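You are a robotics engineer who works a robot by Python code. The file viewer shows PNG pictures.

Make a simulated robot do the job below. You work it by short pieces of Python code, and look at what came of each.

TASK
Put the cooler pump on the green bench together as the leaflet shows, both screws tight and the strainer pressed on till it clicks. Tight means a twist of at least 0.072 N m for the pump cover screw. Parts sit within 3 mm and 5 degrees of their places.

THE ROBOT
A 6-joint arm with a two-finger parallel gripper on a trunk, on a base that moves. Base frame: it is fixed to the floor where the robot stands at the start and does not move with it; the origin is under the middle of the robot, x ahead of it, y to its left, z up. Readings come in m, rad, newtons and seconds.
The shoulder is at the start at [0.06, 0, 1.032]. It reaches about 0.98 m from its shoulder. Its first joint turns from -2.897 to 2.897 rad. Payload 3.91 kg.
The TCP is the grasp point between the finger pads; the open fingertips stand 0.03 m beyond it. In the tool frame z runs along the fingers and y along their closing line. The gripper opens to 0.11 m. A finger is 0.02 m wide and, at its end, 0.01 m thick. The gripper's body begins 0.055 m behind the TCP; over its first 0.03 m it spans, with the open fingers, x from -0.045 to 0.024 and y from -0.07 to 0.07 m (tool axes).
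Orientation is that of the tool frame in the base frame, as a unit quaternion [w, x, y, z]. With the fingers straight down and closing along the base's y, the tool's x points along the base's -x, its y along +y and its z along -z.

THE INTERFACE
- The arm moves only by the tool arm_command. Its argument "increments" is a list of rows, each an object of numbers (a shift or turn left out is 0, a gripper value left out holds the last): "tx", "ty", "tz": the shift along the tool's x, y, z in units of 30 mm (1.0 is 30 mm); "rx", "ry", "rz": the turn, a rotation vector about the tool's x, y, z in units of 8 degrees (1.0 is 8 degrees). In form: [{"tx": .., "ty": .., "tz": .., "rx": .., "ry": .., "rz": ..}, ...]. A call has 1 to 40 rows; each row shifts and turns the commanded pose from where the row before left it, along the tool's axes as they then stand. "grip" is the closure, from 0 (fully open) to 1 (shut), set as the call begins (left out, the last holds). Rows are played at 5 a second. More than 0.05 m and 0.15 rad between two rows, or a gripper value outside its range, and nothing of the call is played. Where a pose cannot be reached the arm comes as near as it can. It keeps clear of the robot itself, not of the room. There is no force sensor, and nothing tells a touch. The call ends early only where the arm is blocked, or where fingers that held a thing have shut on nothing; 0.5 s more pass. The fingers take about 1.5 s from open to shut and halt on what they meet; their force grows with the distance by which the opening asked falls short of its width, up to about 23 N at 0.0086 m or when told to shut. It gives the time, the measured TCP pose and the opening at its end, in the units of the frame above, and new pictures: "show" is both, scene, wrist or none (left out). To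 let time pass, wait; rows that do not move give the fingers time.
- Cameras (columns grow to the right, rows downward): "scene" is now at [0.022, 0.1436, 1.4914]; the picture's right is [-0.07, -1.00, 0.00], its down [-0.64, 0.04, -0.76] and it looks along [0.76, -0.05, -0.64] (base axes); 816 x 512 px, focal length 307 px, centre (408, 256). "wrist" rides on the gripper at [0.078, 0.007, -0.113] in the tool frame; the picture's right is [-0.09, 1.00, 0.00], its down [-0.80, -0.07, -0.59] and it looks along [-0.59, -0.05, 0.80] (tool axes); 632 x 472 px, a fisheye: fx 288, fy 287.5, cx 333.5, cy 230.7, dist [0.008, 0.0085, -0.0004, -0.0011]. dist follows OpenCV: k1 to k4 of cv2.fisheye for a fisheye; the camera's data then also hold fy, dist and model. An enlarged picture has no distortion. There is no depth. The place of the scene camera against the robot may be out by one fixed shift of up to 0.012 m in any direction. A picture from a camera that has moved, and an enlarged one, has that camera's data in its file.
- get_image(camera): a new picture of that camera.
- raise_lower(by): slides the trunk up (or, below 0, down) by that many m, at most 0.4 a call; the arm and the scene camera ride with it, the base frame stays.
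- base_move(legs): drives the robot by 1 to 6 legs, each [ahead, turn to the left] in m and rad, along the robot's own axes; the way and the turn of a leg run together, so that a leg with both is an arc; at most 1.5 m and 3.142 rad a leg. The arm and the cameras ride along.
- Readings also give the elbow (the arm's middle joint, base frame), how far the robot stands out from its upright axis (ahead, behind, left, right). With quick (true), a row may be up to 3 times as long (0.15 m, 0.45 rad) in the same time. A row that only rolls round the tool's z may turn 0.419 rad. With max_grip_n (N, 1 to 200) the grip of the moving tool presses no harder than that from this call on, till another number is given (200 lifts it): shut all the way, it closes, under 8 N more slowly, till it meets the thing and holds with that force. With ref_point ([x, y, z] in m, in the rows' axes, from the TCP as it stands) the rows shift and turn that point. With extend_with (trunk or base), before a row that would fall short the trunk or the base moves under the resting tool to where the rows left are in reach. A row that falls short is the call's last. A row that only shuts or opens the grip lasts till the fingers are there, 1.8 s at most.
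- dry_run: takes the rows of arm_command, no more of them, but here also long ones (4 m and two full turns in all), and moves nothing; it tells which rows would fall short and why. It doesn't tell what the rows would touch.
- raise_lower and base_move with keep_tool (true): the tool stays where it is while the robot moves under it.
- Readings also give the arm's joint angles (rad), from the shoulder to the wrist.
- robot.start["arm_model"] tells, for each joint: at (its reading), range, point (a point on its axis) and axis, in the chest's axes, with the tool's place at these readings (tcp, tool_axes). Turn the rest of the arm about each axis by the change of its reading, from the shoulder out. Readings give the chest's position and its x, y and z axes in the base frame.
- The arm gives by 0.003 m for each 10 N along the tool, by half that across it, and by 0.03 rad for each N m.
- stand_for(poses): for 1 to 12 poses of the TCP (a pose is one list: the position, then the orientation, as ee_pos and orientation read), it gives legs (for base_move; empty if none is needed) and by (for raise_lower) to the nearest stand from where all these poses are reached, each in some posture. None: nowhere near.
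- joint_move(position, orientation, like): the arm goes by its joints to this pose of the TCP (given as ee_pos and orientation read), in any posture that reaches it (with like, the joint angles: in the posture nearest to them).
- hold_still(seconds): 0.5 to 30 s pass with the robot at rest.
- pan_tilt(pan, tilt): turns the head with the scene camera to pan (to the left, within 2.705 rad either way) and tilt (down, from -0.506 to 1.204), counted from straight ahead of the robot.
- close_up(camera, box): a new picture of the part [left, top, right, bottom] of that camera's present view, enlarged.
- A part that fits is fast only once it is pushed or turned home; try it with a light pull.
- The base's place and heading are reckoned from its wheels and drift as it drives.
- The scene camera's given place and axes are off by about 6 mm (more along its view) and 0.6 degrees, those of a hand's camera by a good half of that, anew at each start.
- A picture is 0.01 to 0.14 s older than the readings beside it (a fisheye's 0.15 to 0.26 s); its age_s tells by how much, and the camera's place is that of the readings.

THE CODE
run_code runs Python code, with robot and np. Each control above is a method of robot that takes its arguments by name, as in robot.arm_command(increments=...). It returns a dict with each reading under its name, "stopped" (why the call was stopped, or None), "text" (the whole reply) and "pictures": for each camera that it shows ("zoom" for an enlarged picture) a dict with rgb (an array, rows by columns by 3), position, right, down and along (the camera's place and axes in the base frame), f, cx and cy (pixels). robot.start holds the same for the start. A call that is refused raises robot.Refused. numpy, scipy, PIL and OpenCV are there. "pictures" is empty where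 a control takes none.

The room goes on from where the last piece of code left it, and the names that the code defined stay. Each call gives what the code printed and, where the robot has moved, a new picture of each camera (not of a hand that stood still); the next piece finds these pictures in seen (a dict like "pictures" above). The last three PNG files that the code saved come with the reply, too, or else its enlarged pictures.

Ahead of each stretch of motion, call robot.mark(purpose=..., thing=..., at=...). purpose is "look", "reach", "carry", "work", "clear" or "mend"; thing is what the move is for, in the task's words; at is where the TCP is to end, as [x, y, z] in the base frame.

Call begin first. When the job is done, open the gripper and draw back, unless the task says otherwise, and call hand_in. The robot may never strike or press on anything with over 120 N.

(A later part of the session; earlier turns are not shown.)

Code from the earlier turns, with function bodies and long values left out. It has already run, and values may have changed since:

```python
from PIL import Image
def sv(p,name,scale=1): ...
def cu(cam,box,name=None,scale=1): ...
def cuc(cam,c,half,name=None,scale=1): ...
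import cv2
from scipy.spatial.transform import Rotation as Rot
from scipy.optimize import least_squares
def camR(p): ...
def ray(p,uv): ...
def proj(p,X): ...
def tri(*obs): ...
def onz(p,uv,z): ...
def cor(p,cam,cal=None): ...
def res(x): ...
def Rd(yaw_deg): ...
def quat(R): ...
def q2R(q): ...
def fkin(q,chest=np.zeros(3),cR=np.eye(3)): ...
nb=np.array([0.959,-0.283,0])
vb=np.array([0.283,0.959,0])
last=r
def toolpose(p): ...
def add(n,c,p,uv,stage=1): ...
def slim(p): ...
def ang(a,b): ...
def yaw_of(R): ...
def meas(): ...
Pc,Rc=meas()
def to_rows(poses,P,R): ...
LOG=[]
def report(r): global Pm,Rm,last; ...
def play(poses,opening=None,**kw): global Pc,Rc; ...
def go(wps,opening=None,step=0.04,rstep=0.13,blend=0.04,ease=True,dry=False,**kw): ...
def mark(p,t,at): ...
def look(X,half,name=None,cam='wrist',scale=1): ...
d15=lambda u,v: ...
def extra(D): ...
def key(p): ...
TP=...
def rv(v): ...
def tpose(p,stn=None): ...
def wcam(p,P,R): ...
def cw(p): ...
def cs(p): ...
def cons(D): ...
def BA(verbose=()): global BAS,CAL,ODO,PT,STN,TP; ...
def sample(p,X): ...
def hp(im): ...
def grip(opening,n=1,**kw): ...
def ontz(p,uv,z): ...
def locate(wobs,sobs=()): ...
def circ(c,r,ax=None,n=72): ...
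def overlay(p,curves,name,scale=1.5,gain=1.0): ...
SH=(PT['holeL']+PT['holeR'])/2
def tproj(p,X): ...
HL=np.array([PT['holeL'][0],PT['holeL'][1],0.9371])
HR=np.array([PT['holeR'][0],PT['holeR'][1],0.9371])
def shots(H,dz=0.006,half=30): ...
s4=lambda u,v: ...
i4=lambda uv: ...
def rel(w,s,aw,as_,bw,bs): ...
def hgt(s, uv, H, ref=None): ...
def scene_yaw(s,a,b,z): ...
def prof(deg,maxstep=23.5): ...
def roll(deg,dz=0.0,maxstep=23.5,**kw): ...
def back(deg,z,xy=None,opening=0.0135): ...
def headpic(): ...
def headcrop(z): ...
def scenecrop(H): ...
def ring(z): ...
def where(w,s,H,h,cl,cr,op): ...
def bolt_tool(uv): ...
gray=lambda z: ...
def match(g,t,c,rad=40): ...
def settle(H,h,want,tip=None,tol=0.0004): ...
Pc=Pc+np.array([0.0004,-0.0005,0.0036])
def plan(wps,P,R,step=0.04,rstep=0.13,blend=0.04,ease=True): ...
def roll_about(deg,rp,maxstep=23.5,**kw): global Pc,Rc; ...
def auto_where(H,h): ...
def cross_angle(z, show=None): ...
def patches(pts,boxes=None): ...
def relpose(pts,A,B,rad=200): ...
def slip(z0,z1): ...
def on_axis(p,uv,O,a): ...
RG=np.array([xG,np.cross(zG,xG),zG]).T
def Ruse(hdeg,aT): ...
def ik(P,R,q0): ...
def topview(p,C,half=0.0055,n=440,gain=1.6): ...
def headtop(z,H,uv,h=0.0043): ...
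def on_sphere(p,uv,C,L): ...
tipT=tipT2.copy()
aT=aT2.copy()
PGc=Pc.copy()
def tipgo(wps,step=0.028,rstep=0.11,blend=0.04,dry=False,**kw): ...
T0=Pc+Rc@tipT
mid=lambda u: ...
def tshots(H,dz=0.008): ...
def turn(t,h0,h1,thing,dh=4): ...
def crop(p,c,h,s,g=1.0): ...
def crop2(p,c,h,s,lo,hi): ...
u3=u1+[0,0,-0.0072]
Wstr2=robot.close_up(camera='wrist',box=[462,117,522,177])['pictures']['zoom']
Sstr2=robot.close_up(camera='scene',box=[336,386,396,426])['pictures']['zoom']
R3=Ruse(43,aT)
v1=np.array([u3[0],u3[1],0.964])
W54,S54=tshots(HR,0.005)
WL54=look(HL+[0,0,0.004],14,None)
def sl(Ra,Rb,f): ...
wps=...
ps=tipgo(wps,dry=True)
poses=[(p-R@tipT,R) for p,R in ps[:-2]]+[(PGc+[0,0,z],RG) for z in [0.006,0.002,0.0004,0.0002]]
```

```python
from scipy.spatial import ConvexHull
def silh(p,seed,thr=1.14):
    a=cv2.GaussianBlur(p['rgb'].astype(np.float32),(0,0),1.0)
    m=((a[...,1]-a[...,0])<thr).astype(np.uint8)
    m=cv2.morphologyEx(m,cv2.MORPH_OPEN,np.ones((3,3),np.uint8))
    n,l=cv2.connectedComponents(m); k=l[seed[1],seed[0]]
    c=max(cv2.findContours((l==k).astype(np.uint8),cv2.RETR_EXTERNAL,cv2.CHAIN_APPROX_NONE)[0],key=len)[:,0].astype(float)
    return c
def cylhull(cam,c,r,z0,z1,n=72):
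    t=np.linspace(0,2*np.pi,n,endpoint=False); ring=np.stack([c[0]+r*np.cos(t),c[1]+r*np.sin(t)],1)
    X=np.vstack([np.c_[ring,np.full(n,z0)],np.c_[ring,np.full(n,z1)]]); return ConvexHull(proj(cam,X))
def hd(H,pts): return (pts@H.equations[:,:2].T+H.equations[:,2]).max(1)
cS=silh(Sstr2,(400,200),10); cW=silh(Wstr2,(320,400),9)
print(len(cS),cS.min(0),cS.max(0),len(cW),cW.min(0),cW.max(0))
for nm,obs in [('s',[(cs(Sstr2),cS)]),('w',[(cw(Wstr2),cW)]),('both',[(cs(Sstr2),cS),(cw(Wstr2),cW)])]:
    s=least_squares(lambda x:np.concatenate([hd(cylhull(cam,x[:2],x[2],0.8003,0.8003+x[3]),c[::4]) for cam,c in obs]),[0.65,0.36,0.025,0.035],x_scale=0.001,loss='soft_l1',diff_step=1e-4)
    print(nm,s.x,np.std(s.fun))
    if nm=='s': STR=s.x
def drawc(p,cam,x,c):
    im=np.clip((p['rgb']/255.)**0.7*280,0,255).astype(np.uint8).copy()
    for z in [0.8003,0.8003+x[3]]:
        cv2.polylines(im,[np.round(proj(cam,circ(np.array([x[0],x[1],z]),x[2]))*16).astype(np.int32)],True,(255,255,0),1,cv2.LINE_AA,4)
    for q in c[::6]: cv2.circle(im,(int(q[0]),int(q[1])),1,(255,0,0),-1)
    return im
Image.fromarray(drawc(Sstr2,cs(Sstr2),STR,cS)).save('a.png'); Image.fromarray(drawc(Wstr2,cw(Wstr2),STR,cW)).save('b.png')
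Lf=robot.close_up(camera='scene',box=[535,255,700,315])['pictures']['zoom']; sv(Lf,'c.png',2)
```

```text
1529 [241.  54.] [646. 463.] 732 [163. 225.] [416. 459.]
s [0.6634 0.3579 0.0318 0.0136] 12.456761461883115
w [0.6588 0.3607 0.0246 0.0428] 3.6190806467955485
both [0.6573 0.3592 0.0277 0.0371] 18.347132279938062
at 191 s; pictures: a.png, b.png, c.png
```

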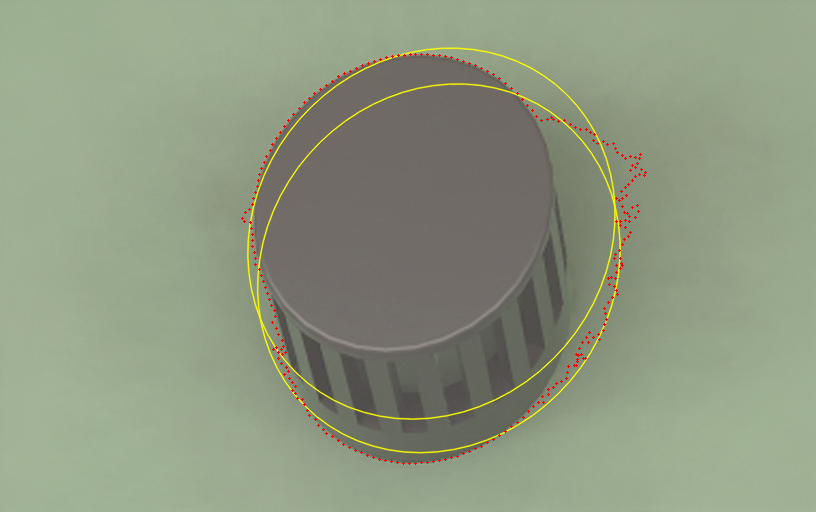

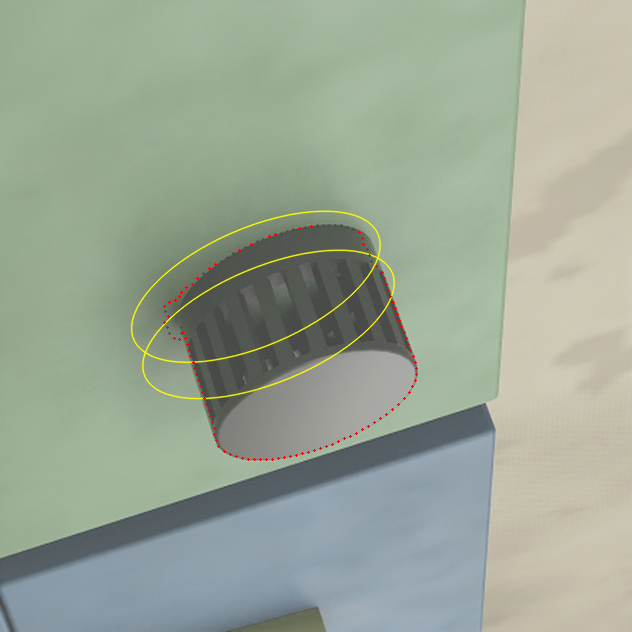

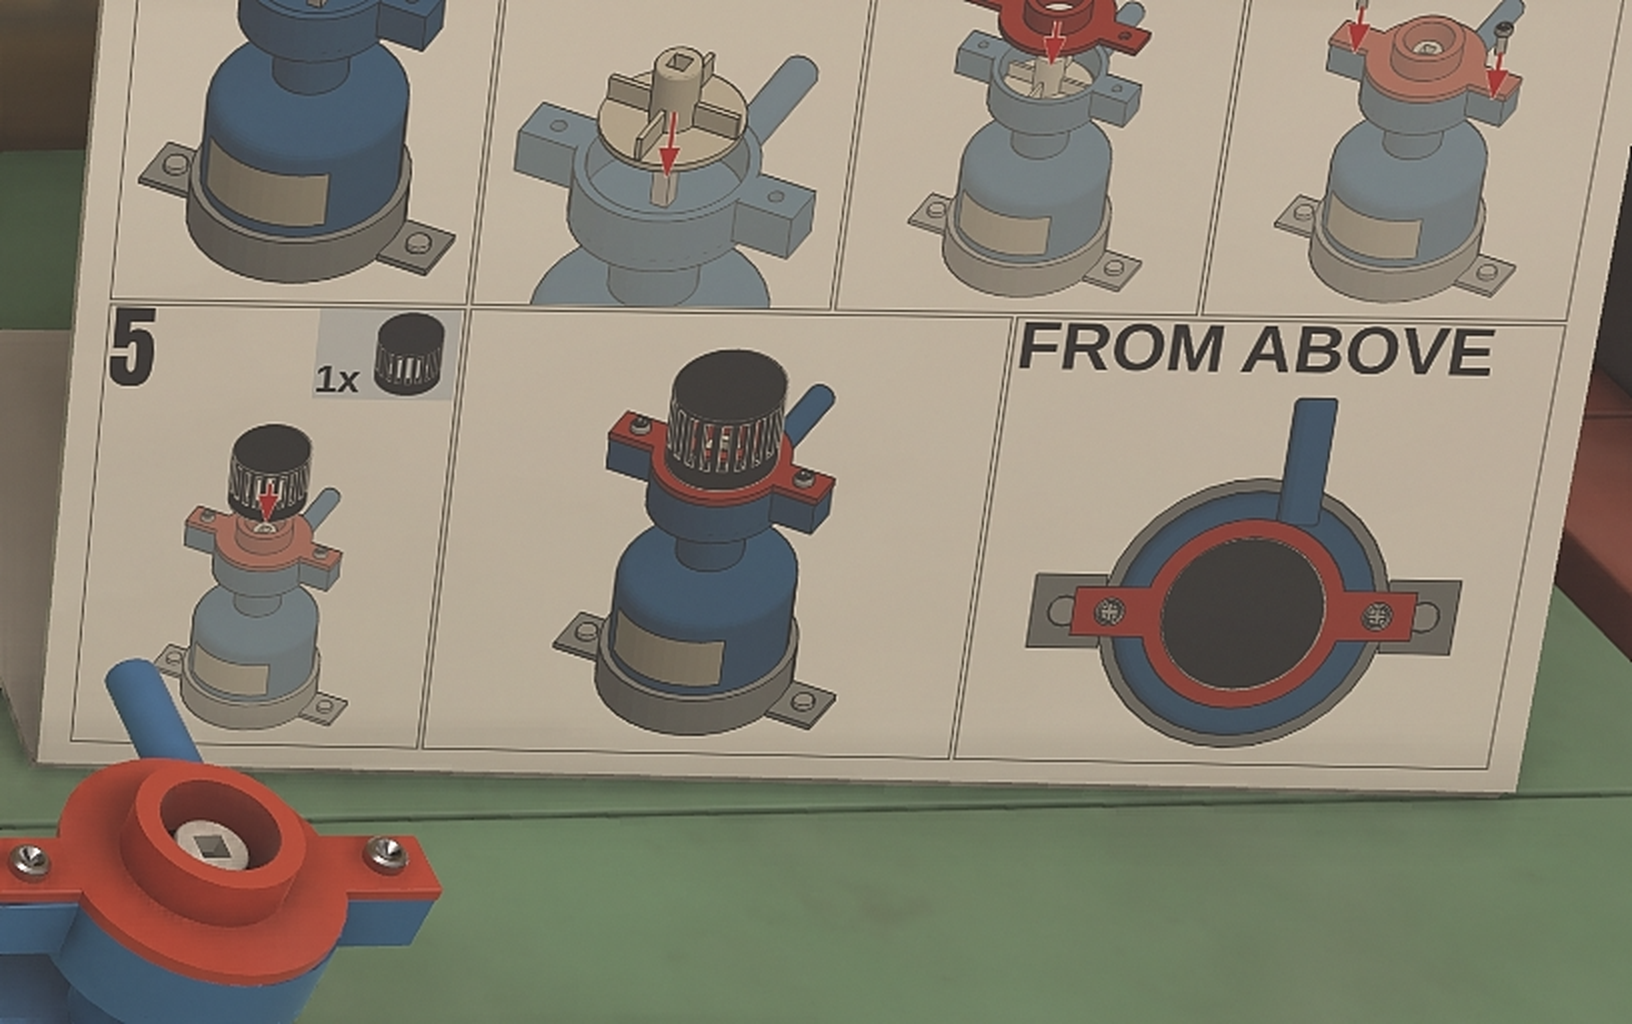

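```python
cS2=cS[((cS[:,1]<190)&(cS[:,0]<530))|((cS[:,1]>425)&(cS[:,0]<495))]
cW2=cW[~((cW[:,0]<200)&(cW[:,1]<350))&~((cW[:,0]>352)&(cW[:,1]<270))]
for nm,obs in [('s',[(cs(Sstr2),cS2)]),('w',[(cw(Wstr2),cW2)]),('both',[(cs(Sstr2),cS2),(cw(Wstr2),cW2)])]:
    s=least_squares(lambda x:np.concatenate([hd(cylhull(cam,x[:2],x[2],0.8003,0.8003+x[3]),c[::4]) for cam,c in obs]),[0.658,0.36,0.025,0.04],x_scale=0.001,loss='soft_l1',diff_step=1e-4)
    print(nm,s.x,np.std(s.fun))
    if nm=='s': STR=s.x
Image.fromarray(drawc(Sstr2,cs(Sstr2),STR,cS2)).save('a.png'); Image.fromarray(drawc(Wstr2,cw(Wstr2),STR,cW2)).save('b.png')
for L in LOG[:20]: print(L[0],L[1],round(yaw_of(L[2]),1),L[6],np.round((L[3]-L[1])*1000,1))
print(PT); print(TP)
```

```text
s [0.656  0.3616 0.0254 0.0411] 0.4676932485606647
w [0.6587 0.3609 0.0246 0.0427] 0.5406810634357753
both [0.6562 0.3617 0.0253 0.041 ] 5.849404554348836
10.6 [1.093  0.1837 0.887 ] -16.6 [-0.218, 1.138, 0.0, 0.733, 0.0, 1.272, 0.262] [ 0.4 -0.9 -0.2]
12.0 [1.091  0.1818 0.8452] -16.6 [-0.216, 1.175, 0.0, 0.775, 0.0, 1.194, 0.26] [ 0.5  0.5 -0.1]
14.5 [1.0894 0.0974 0.8455] -16.6 [-0.105, 1.197, 0.0, 0.728, 0.0, 1.218, 0.148] [ 0.2 -0.9 -0.2]
15.9 [1.0894 0.0974 0.8455] -16.6 [-0.105, 1.197, 0.0, 0.726, -0.002, 1.22, 0.148] [ 0.2 -1.1  0.1]
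19.8 [ 0.6572 -0.0887  1.0235] 13.4 [0.517, 0.168, 0.0, 2.044, -0.005, 0.934, -0.991] [-0.1 -1.8  0.7]
21.1 [ 0.6578 -0.087   0.985 ] 13.1 [0.511, 0.216, 0.0, 2.1, 0.0, 0.822, -0.979] [-0.7 -0.5  1.3]
22.6 [ 0.6574 -0.088   0.974 ] 13.1 [0.513, 0.236, 0.0, 2.11, 0.0, 0.792, -0.983] [-0.6  0.1  0.8]
23.9 [ 0.6574 -0.088   0.956 ] 13.1 [0.513, 0.264, 0.0, 2.122, -0.002, 0.752, -0.981] [-0.1 -0.3  4.5]
25.6 [ 0.6574 -0.088   0.995 ] 13.1 [0.513, 0.202, 0.0, 2.089, -0.002, 0.845, -0.983] [-1.1 -0.5 -0.4]
28.9 [ 1.0411 -0.0133  0.8608] -24.0 [0.054, 1.084, 0.0, 0.916, -0.002, 1.14, 0.119] [0.9 2.2 0.2]
30.3 [ 1.04   -0.014   0.8386] -24.0 [0.058, 1.108, 0.0, 0.929, -0.002, 1.103, 0.117] [0.7 0.9 0.5]
31.5 [ 1.04   -0.014   0.8386] -24.0 [0.058, 1.108, 0.0, 0.929, -0.003, 1.105, 0.117] [0.6 1.1 0.3]
35.2 [ 0.6568 -0.0878  0.992 ] -16.8 [0.513, 0.208, 0.0, 2.091, -0.007, 0.843, -0.454] [-1.  -1.3  1. ]
36.4 [ 0.6568 -0.0881  0.9725] -16.8 [0.511, 0.241, 0.0, 2.11, -0.007, 0.792, -0.454] [1.1 0.5 0.7]
37.8 [ 0.6563 -0.0881  0.9653] -16.8 [0.513, 0.248, 0.0, 2.117, -0.003, 0.777, -0.457] [-0.2 -0.1  2.5]
39.4 [ 0.6563 -0.0881  1.    ] -16.8 [0.513, 0.195, 0.0, 2.08, -0.003, 0.866, -0.457] [ 0.9 -0.7  1.6]
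42.6 [ 0.6168 -0.2542  0.8662] 73.0 [0.799, 0.625, 0.0, 1.833, -0.002, 0.688, -2.311] [ 0.6 -0.4  0.3]
43.6 [ 0.6175 -0.2542  0.85  ] 73.0 [0.798, 0.656, 0.0, 1.831, -0.002, 0.656, -2.318] [ 1.2 -0.5 -0.2]
45.0 [ 0.6168 -0.254   0.85  ] 73.0 [0.799, 0.654, 0.0, 1.833, -0.002, 0.656, -2.318] [ 1.7 -1.   0.6]
48.4 [ 0.6686 -0.0501  0.9932] 127.0 [0.429, 0.173, 0.0, 2.136, -0.002, 0.831, -2.89] [ 0.9 -1.3  0.6]
{'holeL': array([ 0.669 , -0.0494,  0.9331]), 'holeR': array([ 0.6452, -0.128 ,  0.9331]), 'shaft': array([ 0.6572, -0.0886,  0.9393]), 'scrL': array([ 0.6176, -0.2539,  0.8256]), 'scrR': array([ 0.6061, -0.2924,  0.8254]), 'b1': array([ 0.5807, -0.3076,  0.8006]), 'b2': array([ 0.6048, -0.2277,  0.8005]), 'bt1': array([ 0.5808, -0.3075,  0.814 ]), 'bt2': array([ 0.605 , -0.2277,  0.814 ]), 'sdtip': array([0.8146, 0.0397, 0.8057]), 'corner': array([0.6324, 0.4814, 0.7994]), 'foot': array([0.6466, 0.4278, 0.0001]), 'foot2': array([0.6718, 0.5145, 0.0005]), 'bar': array([0.7384, 0.5794, 0.8202]), 'sdhole': array([0.9053, 0.2071, 0.8316]), 'imp': array([1.0916, 0.1803, 0.8282]), 'cL': array([1.0583, 0.0246, 0.8064]), 'cR': array([ 1.0249, -0.0505,  0.8064]), 'bar1': array([0.8188, 0.5519, 0.8201]), 'bar2': array([0.8991, 0.5245, 0.8203]), 'bar3': array([0.793 , 0.7605, 0.8201]), 'bar4': array([0.875 , 0.7387, 0.8202]), 'bar5': array([0.9571, 0.717 , 0.8203]), 'v0': array([1.1087, 0.1969, 0.8123]), 'v1': array([1.0749, 0.1634, 0.8124]), 'v2': array([1.075 , 0.1974, 0.8123]), 'v3': array([1.1085, 0.1631, 0.8123]), 'imp2': array([1.0897, 0.0968, 0.8281]), 'w1': array([1.0724, 0.0804, 0.8121]), 'w2': array([1.0732, 0.1144, 0.8124]), 'leaf': array([ 0.777 , -0.1798,  0.8114]), 'eLn': array([ 0.6646, -0.0374,  0.933 ]), 'eLf': array([ 0.6795, -0.0418,  0.933 ]), 'eRn': array([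 0.635 , -0.1356,  0.9329]), 'eRf': array([ 0.6499, -0.1402,  0.9327]), 'pL': array([ 0.6649, -0.024 ,  0.8037]), 'pR': array([ 0.6277, -0.1474,  0.8023]), 'chL': array([ 0.6688, -0.0492,  0.937 ]), 'chR': array([ 0.6449, -0.1271,  0.9369])}
{'fL': array([0.0089, 0.001 , 0.0295]), 'fR': array([ 0.0089, -0.0007,  0.0295]), 'fR2': array([-0.0101, -0.0007,  0.0297]), 'g1': array([ 0.0225,  0.0253, -0.0647]), 'g2': array([ 0.0224, -0.0254, -0.0647]), 'iv1': array([ 0.0122, -0.0207,  0.0327]), 'iv2': array([0.0211, 0.012 , 0.0326]), 'tcL': array([-0.0004,  0.0411,  0.0313]), 'tcR': array([-0.0008, -0.0415,  0.0323]), 'sh': array([-0.0013, -0.    ,  0.026 ]), 'st': array([-0.0005, -0.    ,  0.0449])}
at 191 s; pictures: a.png, b.png
```

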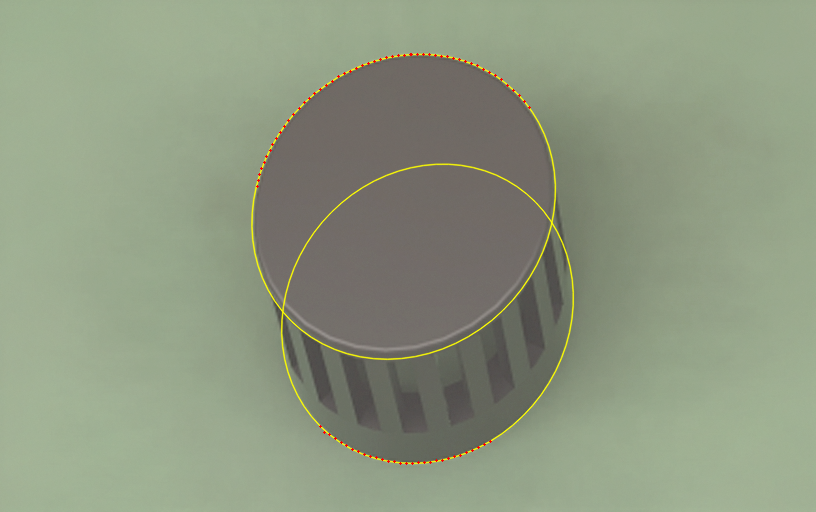

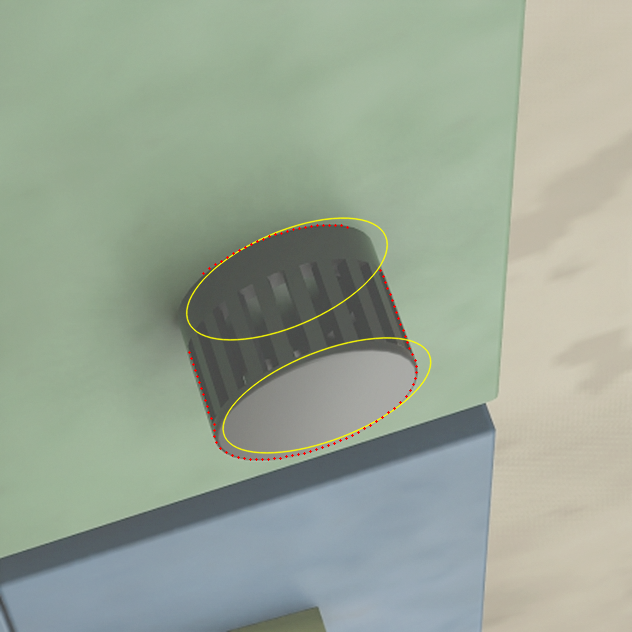

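```python
CS=np.array([0.6567,0.3614,0.8003]); RS=Rd(52)
P1=PGc+[0,0,0.055]
pl=plan([(P1,RG),(CS+[0.01,-0.005,0.135],sl(RG,RS,0.97)),(CS+[0,0,0.088],RS)],Pc,Rc,0.035,0.12,0.04)
print(robot.dry_run(increments=to_rows(pl,Pc,Rc))['text'])
for p,R in pl: print(p,p+R@[0,0,0.03],round(np.linalg.norm((p+R@[0,0,0.03]-CS)[:2]),3))
mark('clear','screwdriver',PGc)
grip(0.05)
mark('reach','strainer',CS+[0,0,0.088])
play(pl,0.068)
W55=look(CS+[0,0,0.03],70,'a.png',scale=1.5); S55=look(CS+[0,0,0.03],40,'b.png','scene'); Sd=look((PGc+T0)/2,55,'c.png','scene')
```

```text
every row is in reach
[0.9001 0.2037 0.8423] [0.8887 0.182  0.825 ] 0.293
[0.8986 0.2046 0.8684] [0.8872 0.1829 0.8511] 0.292
[0.8825 0.2152 0.8869] [0.8715 0.1947 0.8679] 0.272
[0.8544 0.2336 0.8935] [0.8443 0.2152 0.872 ] 0.238
[0.826  0.2521 0.8998] [0.817  0.236  0.8761] 0.203
[0.7977 0.2707 0.9061] [0.7898 0.2571 0.8805] 0.169
[0.7693 0.2892 0.9124] [0.7629 0.2783 0.8852] 0.135
[0.741  0.3078 0.9188] [0.736  0.2996 0.8903] 0.101
[0.7126 0.3264 0.9251] [0.7093 0.321  0.8957] 0.066
[0.6843 0.3449 0.9313] [0.6827 0.3424 0.9014] 0.032
[0.6648 0.3572 0.9211] [0.6644 0.3567 0.8911] 0.009
[0.6591 0.3602 0.8997] [0.659  0.36   0.8697] 0.003
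[0.6569 0.3613 0.8894] [0.6569 0.3613 0.8594] 0.0
[0.6567 0.3614 0.8883] [0.6567 0.3614 0.8583] 0.0
t 191.5 stopped None open 0.0498 q [-0.48, 1.063, 0.0, 1.34, -0.663, 1.51, -0.527] trunk [-0.457, 0.153]
 cmd [0.9001 0.2037 0.8285] 62.35 meas [0.9005 0.204  0.8294] 62.04 err mm [0.45 0.35 0.88] rot err [-0.0038  0.0004 -0.0046] ee [0.9006, 0.2044, 0.827]
t 194.6 stopped None open 0.0676 q [-0.726, 0.271, 0.0, 2.403, 0.0, 0.468, -0.424] trunk [-0.457, 0.153]
 cmd [0.6567 0.3614 0.8883] 52.0 meas [0.6542 0.3599 0.8893] 52.02 err mm [-2.47 -1.53  1.  ] rot err [0.0006 0.0005 0.0004] ee [0.6549, 0.3607, 0.8895]
at 195 s; pictures: scene, wrist, a.png, b.png, c.png
```

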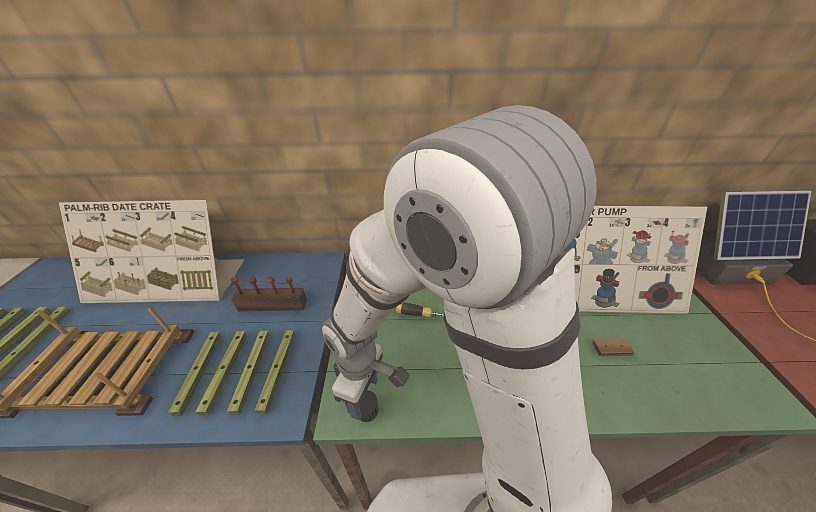

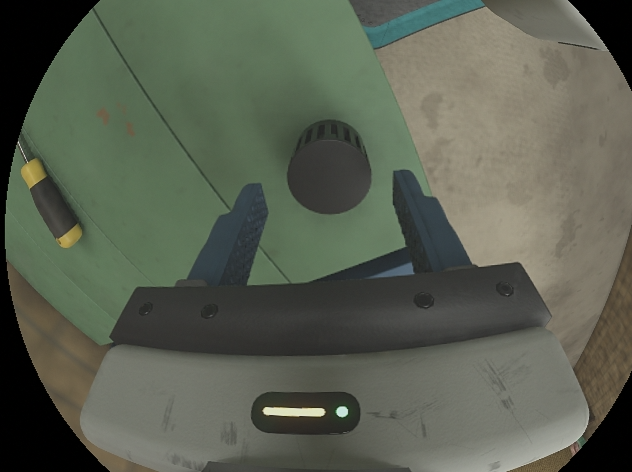

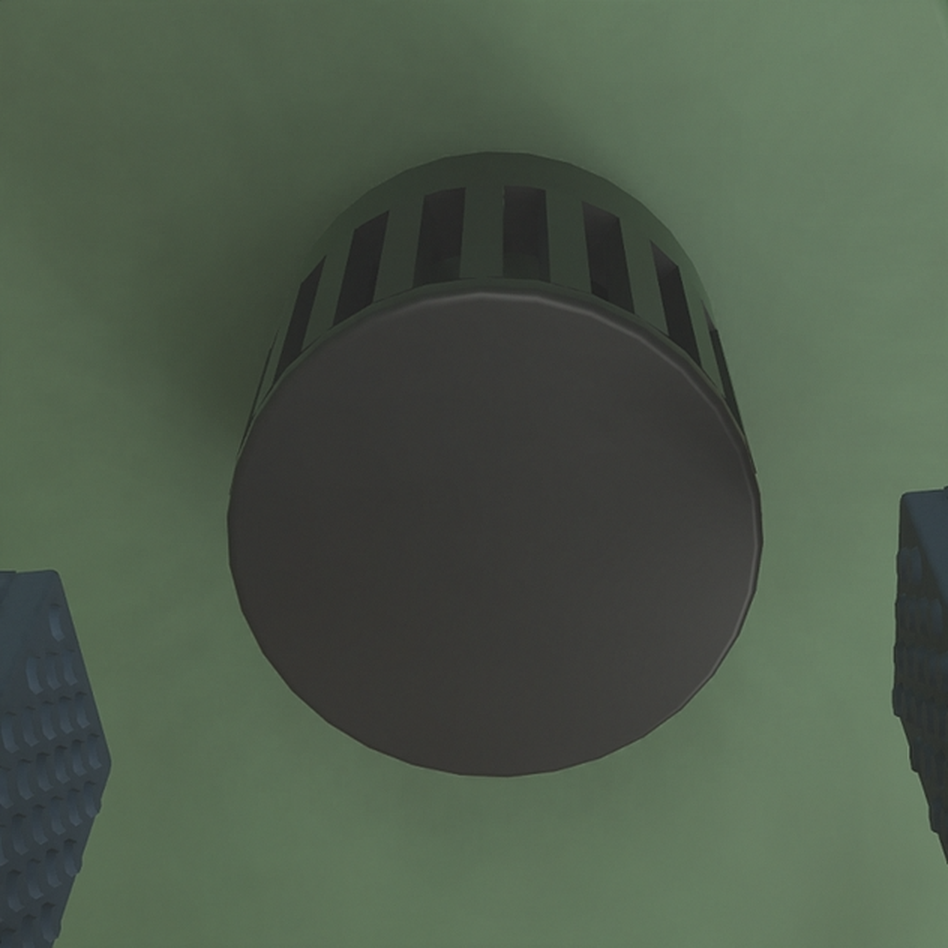

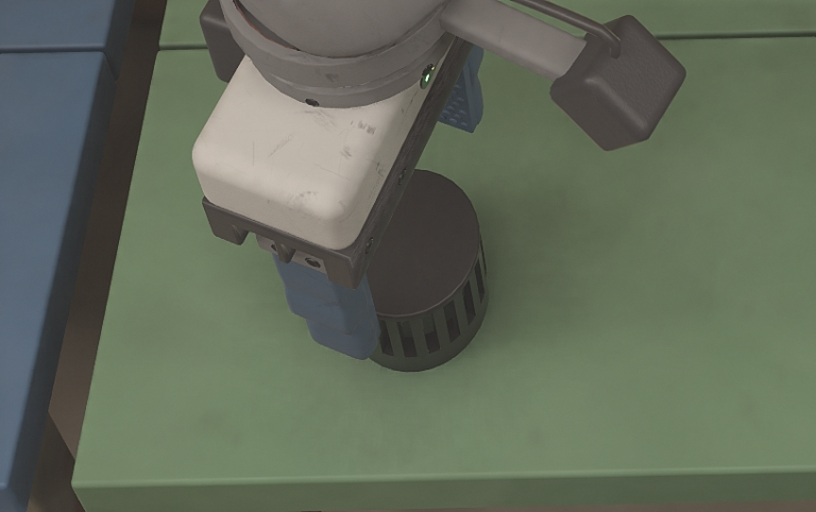

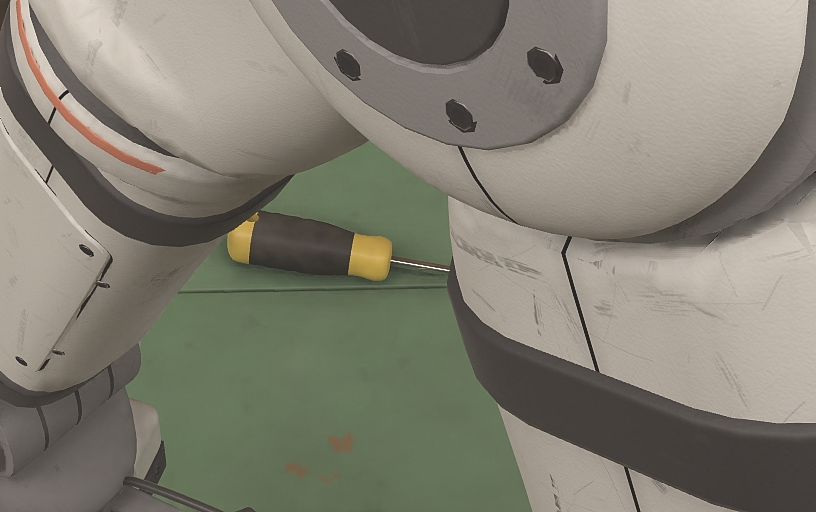

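```python
c55=silh(W55,(330,350),9)
c55a=c55[(c55[:,1]>335)|((c55[:,1]<135)&(c55[:,0]>240)&(c55[:,0]<400))]
for fr in [None,0.025]:
    s=least_squares(lambda x:np.r_[hd(cylhull(cw(W55),x[:2],x[2],0.8003,0.8003+x[3]),c55a[::3]),0 if fr is None else (x[2]-fr)*1e6],[0.658,0.36,0.025,0.04],x_scale=0.001,diff_step=1e-4)
    print(s.x,np.std(s.fun),'in tool',Rm.T@(np.r_[s.x[:2],0.8003]-Pm))
X55=s.x
Image.fromarray(drawc(W55,cw(W55),s.x,c55a)).resize((948,948)).save('a.png')
```

```text
[0.6555 0.3621 0.025  0.0409] 2.545693033838847 in tool [-0.0025  0.0003  0.089 ]
[0.6555 0.3621 0.025  0.0407] 2.546029449016105 in tool [-0.0025  0.0003  0.089 ]
at 195 s; pictures: a.png
```

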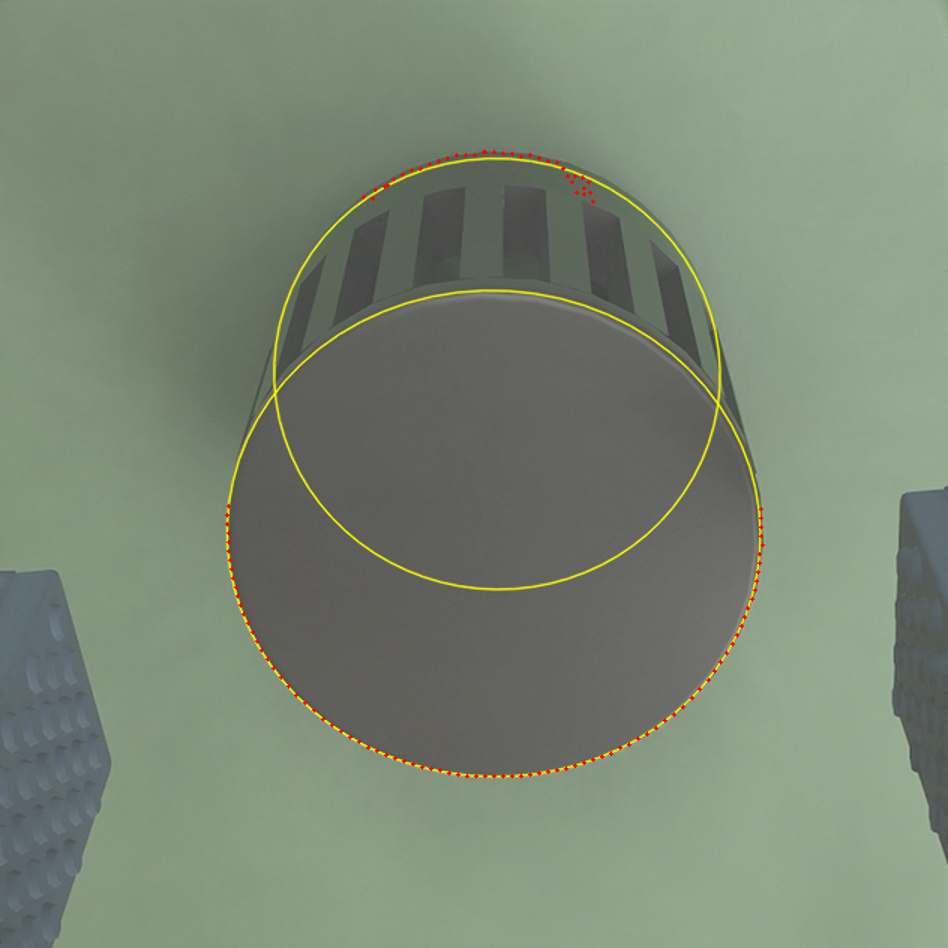

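```python
PS=np.array([0.6562,0.3623,0.8445])
mark('reach','strainer',PS)
go([(PS,RS)],opening=0.06,step=0.016)
W56=look(CS+[0,0,0.03],90,'a.png',scale=1.5)
def fitstr(p,cam,x0,z0=0.8003,r=0.025,h=0.042):
    # radial edge search round predicted rims (far half of the top, near arc of the bottom)
    g=cv2.GaussianBlur(p['rgb'].astype(np.float32),(0,0),1.0)
    from scipy.ndimage import map_coordinates
    x=np.array(x0,float); o=np.array(cam['position']); a0=np.arctan2(o[1]-x[1],o[0]-x[0])
    for it,w in enumerate([0.004,0.002,0.001]):
        E=[]
        for z,angs in [(z0+h-0.0005,a0+np.pi+np.radians(np.arange(-50,51,4))),(z0,a0+np.radians(np.arange(-44,45,4)))]:
            for a in angs:
                rr=np.linspace(r-w,r+w,81); X=np.c_[x[0]+rr*np.cos(a),x[1]+rr*np.sin(a),0*rr+z]; uv=proj(cam,X)
                v=np.stack([map_coordinates(g[...,k],[uv[:,1],uv[:,0]],order=1) for k in range(3)],1)
                E.append(X[1+np.argmax(np.linalg.norm(v[2:]-v[:-2],axis=1))])
        E=np.array(E); s=least_squares(lambda c:(np.linalg.norm(E[:,:2]-c,axis=1)-r)*1e4,x,loss='soft_l1',x_scale=0.001); x=s.x
    return x,np.median(s.fun[:26])/10,np.median(s.fun[26:])/10
x,a,b=fitstr(W56,cw(W56),[0.6553,0.3619]); print(x,a,b,Rm.T@(np.r_[x,0.8003]-Pm))
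```

```text
t 196.0 stopped None open 0.0598 q [-0.726, 0.393, 0.0, 2.417, 0.0, 0.333, -0.426] trunk [-0.457, 0.153]
 cmd [0.6562 0.3623 0.8445] 52.0 meas [0.6559 0.3615 0.8442] 51.98 err mm [-0.34 -0.79 -0.32] rot err [ 0.0004  0.0006 -0.0003] ee [0.6558, 0.3609, 0.8443]
[0.6552 0.3613] -0.23461243466746556 -0.4924629626464026 [0.0006 0.0004 0.0439]
at 196 s; pictures: scene, wrist, a.png
```

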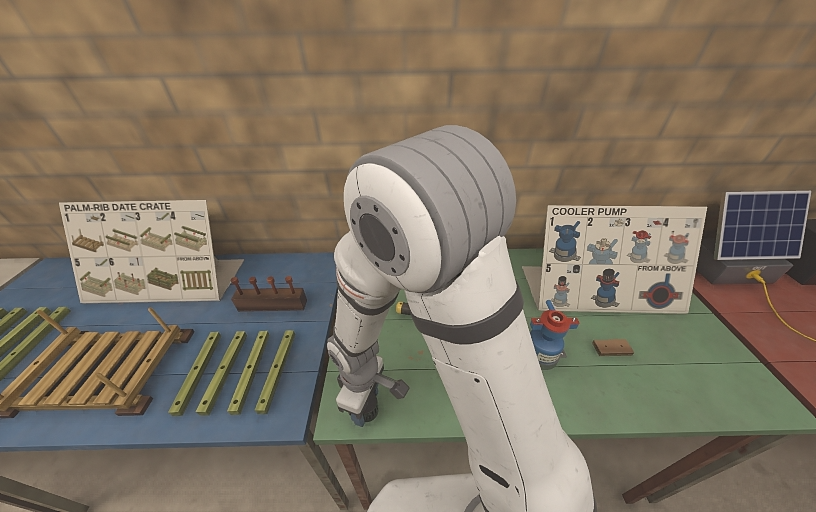

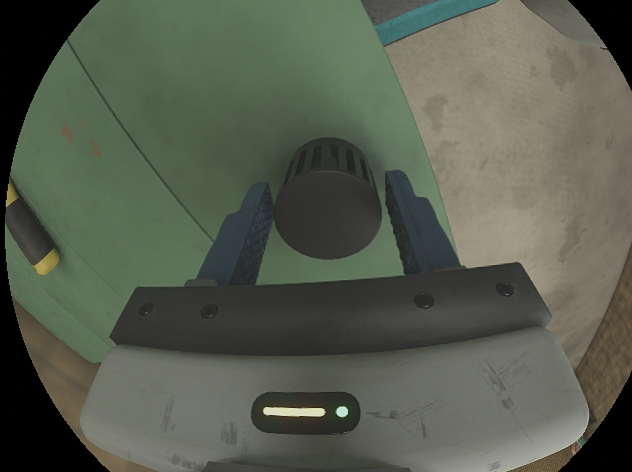

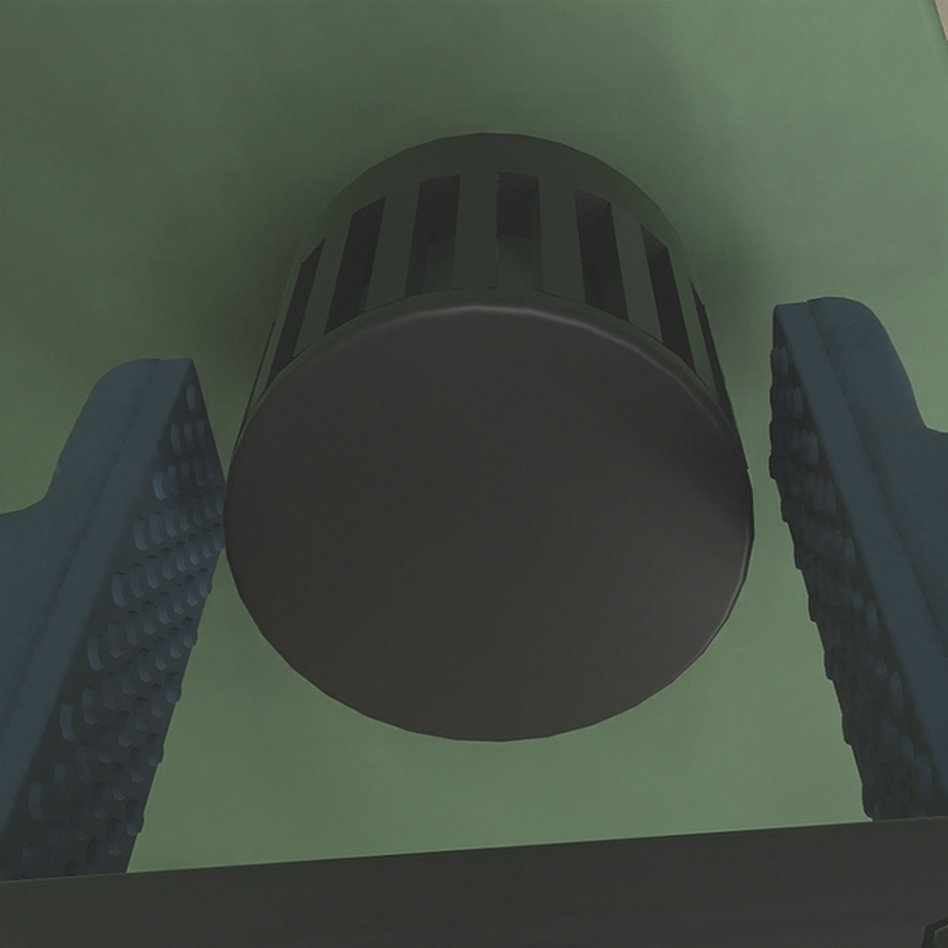

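```python
mark('reach','strainer',PS)
grip(0.0,max_grip_n=200)
W57=robot.close_up(camera='wrist',box=[235,100,425,290])['pictures']['zoom']
x,a,b=fitstr(W57,cw(W57),[0.6553,0.3615]); sT=Rm.T@(np.r_[x,0.8003]-Pm); print(x,a,b,sT)
if 0.044<last['opening']<0.052:
    RP=Rd(-16.8); CC=np.array([0.657,-0.0884,0.9371])
    PH=CC+[0,0,0.0205]-RP@sT
    mark('carry','strainer',PH)
    go([(PS+[0,-0.003,0.06],RS),(np.array([0.675,0.10,1.025]),sl(RS,RP,0.6)),(PH+[0,0,0.03],RP),(PH,RP)],step=0.035,blend=0.04)
    W58=robot.close_up(camera='wrist',box=[235,100,425,290])['pictures']['zoom']; S58=look(CC+[0,0,0.02],32,'b.png','scene',1.5)
    Image.fromarray(np.clip((W58['rgb']/255.)**0.7*280,0,255).astype(np.uint8)).resize((948,948),Image.LANCZOS).save('a.png')
```

```text
t 197.1 stopped None open 0.0496 q [-0.726, 0.393, 0.0, 2.416, 0.0, 0.333, -0.426] trunk [-0.457, 0.153]
 cmd [0.6562 0.3623 0.8445] 52.0 meas [0.656  0.3615 0.844 ] 51.99 err mm [-0.24 -0.8  -0.52] rot err [ 0.0003  0.0006 -0.0003] ee [0.656, 0.3609, 0.8441]
[0.6566 0.3623] 0.17740650818187306 0.26189851556943783 [-0.001  -0.      0.0437]
t 201.4 stopped None open 0.0496 q [0.518, 0.192, 0.0, 2.084, -0.003, 0.867, -0.463] trunk [-0.457, 0.153]
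 cmd [ 0.656  -0.0881  1.0013] -16.8 meas [ 0.6545 -0.0885  1.0021] -16.93 err mm [-1.51 -0.35  0.82] rot err [ 0.0001  0.0013 -0.0023] ee [0.654, -0.088, 1.0014]
at 201 s; pictures: scene, wrist, b.png, a.png
```

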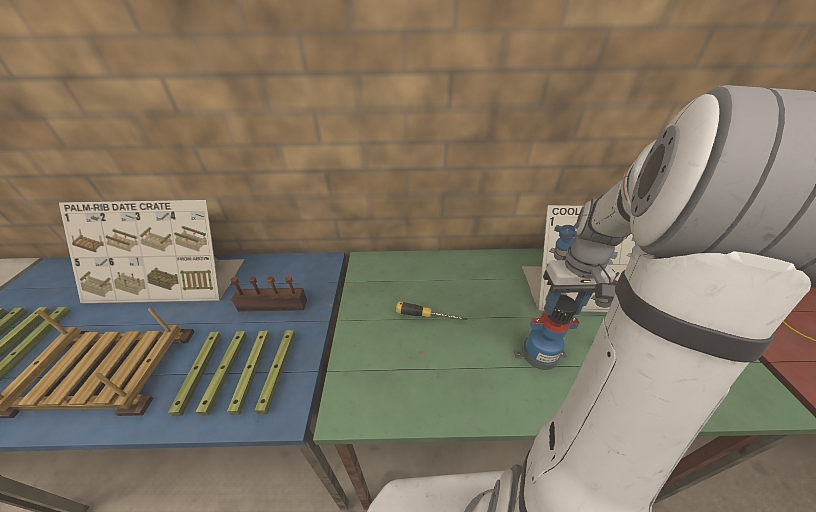

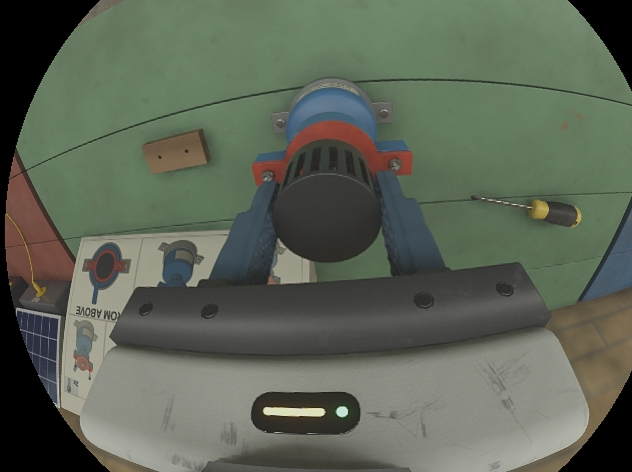

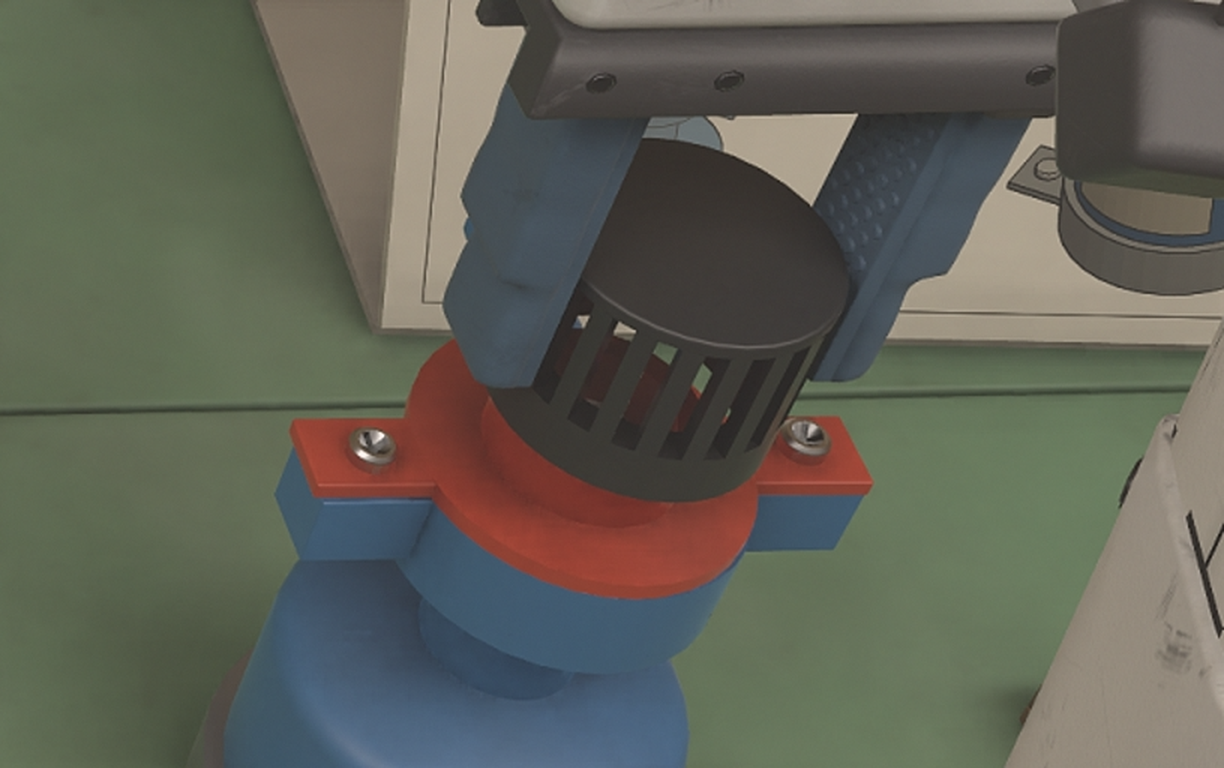

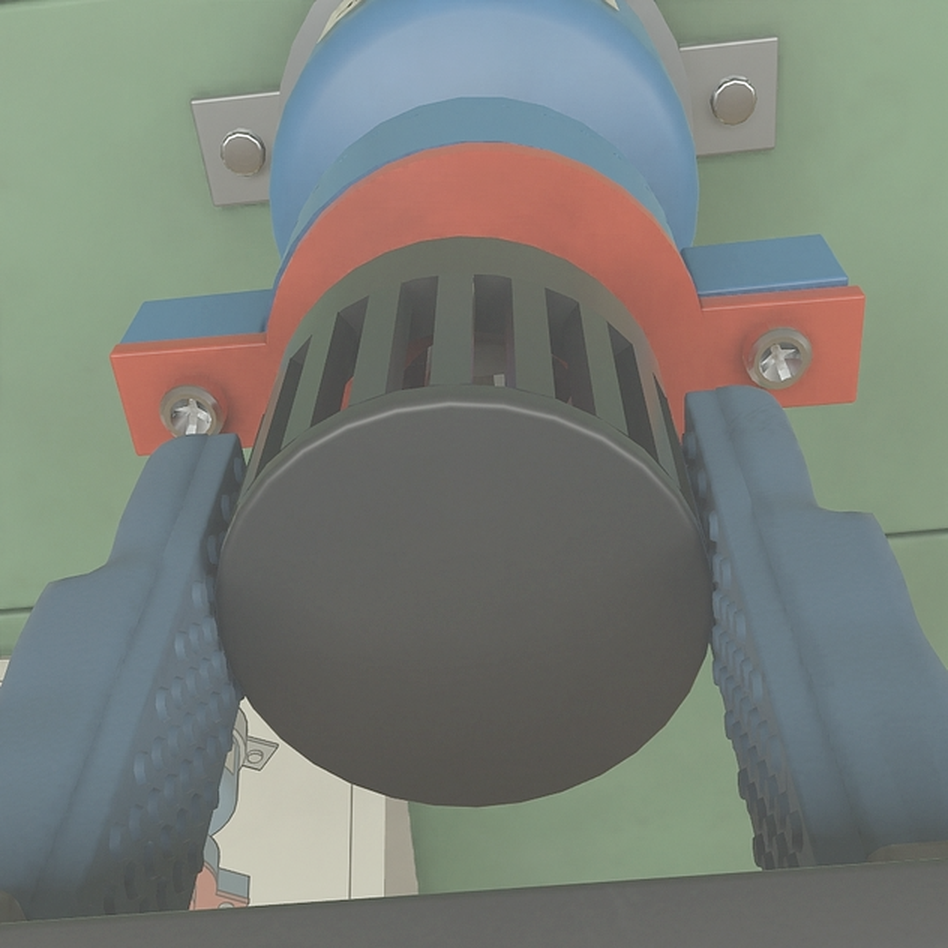

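```python
from scipy.ndimage import map_coordinates
def edges(p,cam,C,r,a1,a2,w=0.002,sig=1.0):
    g=cv2.GaussianBlur(p['rgb'].astype(np.float32),(0,0),sig); o=np.array(cam['position']); a0=np.arctan2(o[1]-C[1],o[0]-C[0]); U=[]
    for a in a0+np.radians(np.arange(a1,a2+1,3)):
        rr=np.linspace(r-w,r+w,101); X=np.c_[C[0]+rr*np.cos(a),C[1]+rr*np.sin(a),0*rr+C[2]]; uv=proj(cam,X)
        v=np.stack([map_coordinates(g[...,k],[uv[:,1],uv[:,0]],order=3) for k in range(3)],1)
        U.append(uv[2+np.argmax(np.linalg.norm(v[4:]-v[:-4],axis=1))])
    return np.array(U)
def fitc(cam,U,z,r=None):
    E=np.array([onz(cam,u,z) for u in U])
    s=least_squares(lambda c:(np.linalg.norm(E[:,:2]-c[:2],axis=1)-(c[2] if r is None else r))*1e4,[CC[0],CC[1],0.025],loss='cauchy',f_scale=2,x_scale=0.001)
    return s.x[:2],(s.x[2] if r is None else r),round(float(np.median(np.abs(s.fun)))/10,2)
def dots(p,Us,name,s=2):
    im=np.array(Image.fromarray(np.clip((p['rgb']/255.)**0.7*280,0,255).astype(np.uint8)).resize((p['rgb'].shape[1]*s,p['rgb'].shape[0]*s),Image.LANCZOS))
    for U in Us:
        for u in U: cv2.circle(im,(int((u[0]+.5)*s),int((u[1]+.5)*s)),1,(255,255,0),-1)
    Image.fromarray(im).save(name)
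Pl,Rl=locate([(HL+[0,0,0.0043],W58,d15(780,362)),(HR+[0,0,0.0043],W58,d15(191,416.5)),('pL',W58,d15(734,102)),('pR',W58,d15(241,155))])
B=Pl+Rl@sT; print('strainer bottom by locate',B,'meas',Pm+Rm@sT)
for zz in [0.9414]: print(onz(cs(S58),d15(373,441),zz),onz(cs(S58),d15(808,434.5),zz),onz(cw(W58),d15(780,362),zz),onz(cw(W58),d15(191,416.5),zz))
Us=[edges(S58,cs(S58),CC-[0,0,0.004],0.031,-10,75,0.0015),edges(S58,cs(S58),CC,0.018,-75,45,0.0012,1.5),edges(S58,cs(S58),B,0.025,-50,65,0.003)]
Uw=[edges(W58,cw(W58),CC-[0,0,0.004],0.031,-55,55,0.0015),edges(W58,cw(W58),B,0.025,-60,60,0.002)]
dots(S58,Us,'b.png'); dots(W58,Uw,'a.png')
print('scene cover',fitc(cs(S58),Us[0],0.9331),fitc(cs(S58),Us[0],0.9331,0.031),'collar',fitc(cs(S58),Us[1],0.9371),fitc(cs(S58),Us[1],0.9371,0.018))
print('wrist cover',fitc(cw(W58),Uw[0],0.9331),fitc(cw(W58),Uw[0],0.9331,0.031))
for z in [0.956,0.957,0.958,0.959,0.96]: print(z,fitc(cs(S58),Us[2],z,0.025),fitc(cw(W58),Uw[1],z,0.025))
```

```text
locate [-0.0016  0.0001  0.0099  0.017   0.0535 -0.0008] sd [0.0003 0.0002 0.0005 0.0017 0.0017 0.002 ] cost 778.4
strainer bottom by locate [ 0.6515 -0.0879  0.9684] meas [ 0.6554 -0.0887  0.9584]
[ 0.6693 -0.0491  0.9414] [ 0.6451 -0.1277  0.9414] [ 0.6688 -0.0471  0.9414] [ 0.6437 -0.13    0.9414]
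scene cover (array([ 0.658 , -0.0883]), np.float64(0.031042059769408124), 0.03) (array([ 0.658 , -0.0883]), 0.031, 0.03) collar (array([ 0.6578, -0.0883]), np.float64(0.01794321814153627), 0.16) (array([ 0.6578, -0.0884]), 0.018, 0.16)
wrist cover (array([ 0.6579, -0.0888]), np.float64(0.03316882944872176), 0.08) (array([ 0.656 , -0.0874]), 0.031, 0.16)
0.956 (array([ 0.6581, -0.1004]), 0.025, 1.18) (array([ 0.6544, -0.0896]), 0.025, 0.24)
0.957 (array([ 0.6575, -0.0996]), 0.025, 1.18) (array([ 0.6542, -0.0894]), 0.025, 0.23)
0.958 (array([ 0.6561, -0.0976]), 0.025, 1.3) (array([ 0.654 , -0.0893]), 0.025, 0.21)
0.959 (array([ 0.6564, -0.098 ]), 0.025, 1.18) (array([ 0.6537, -0.0891]), 0.025, 0.2)
0.96 (array([ 0.6559, -0.0972]), 0.025, 1.18) (array([ 0.6535, -0.089 ]), 0.025, 0.19)
at 201 s; pictures: b.png, a.png
```

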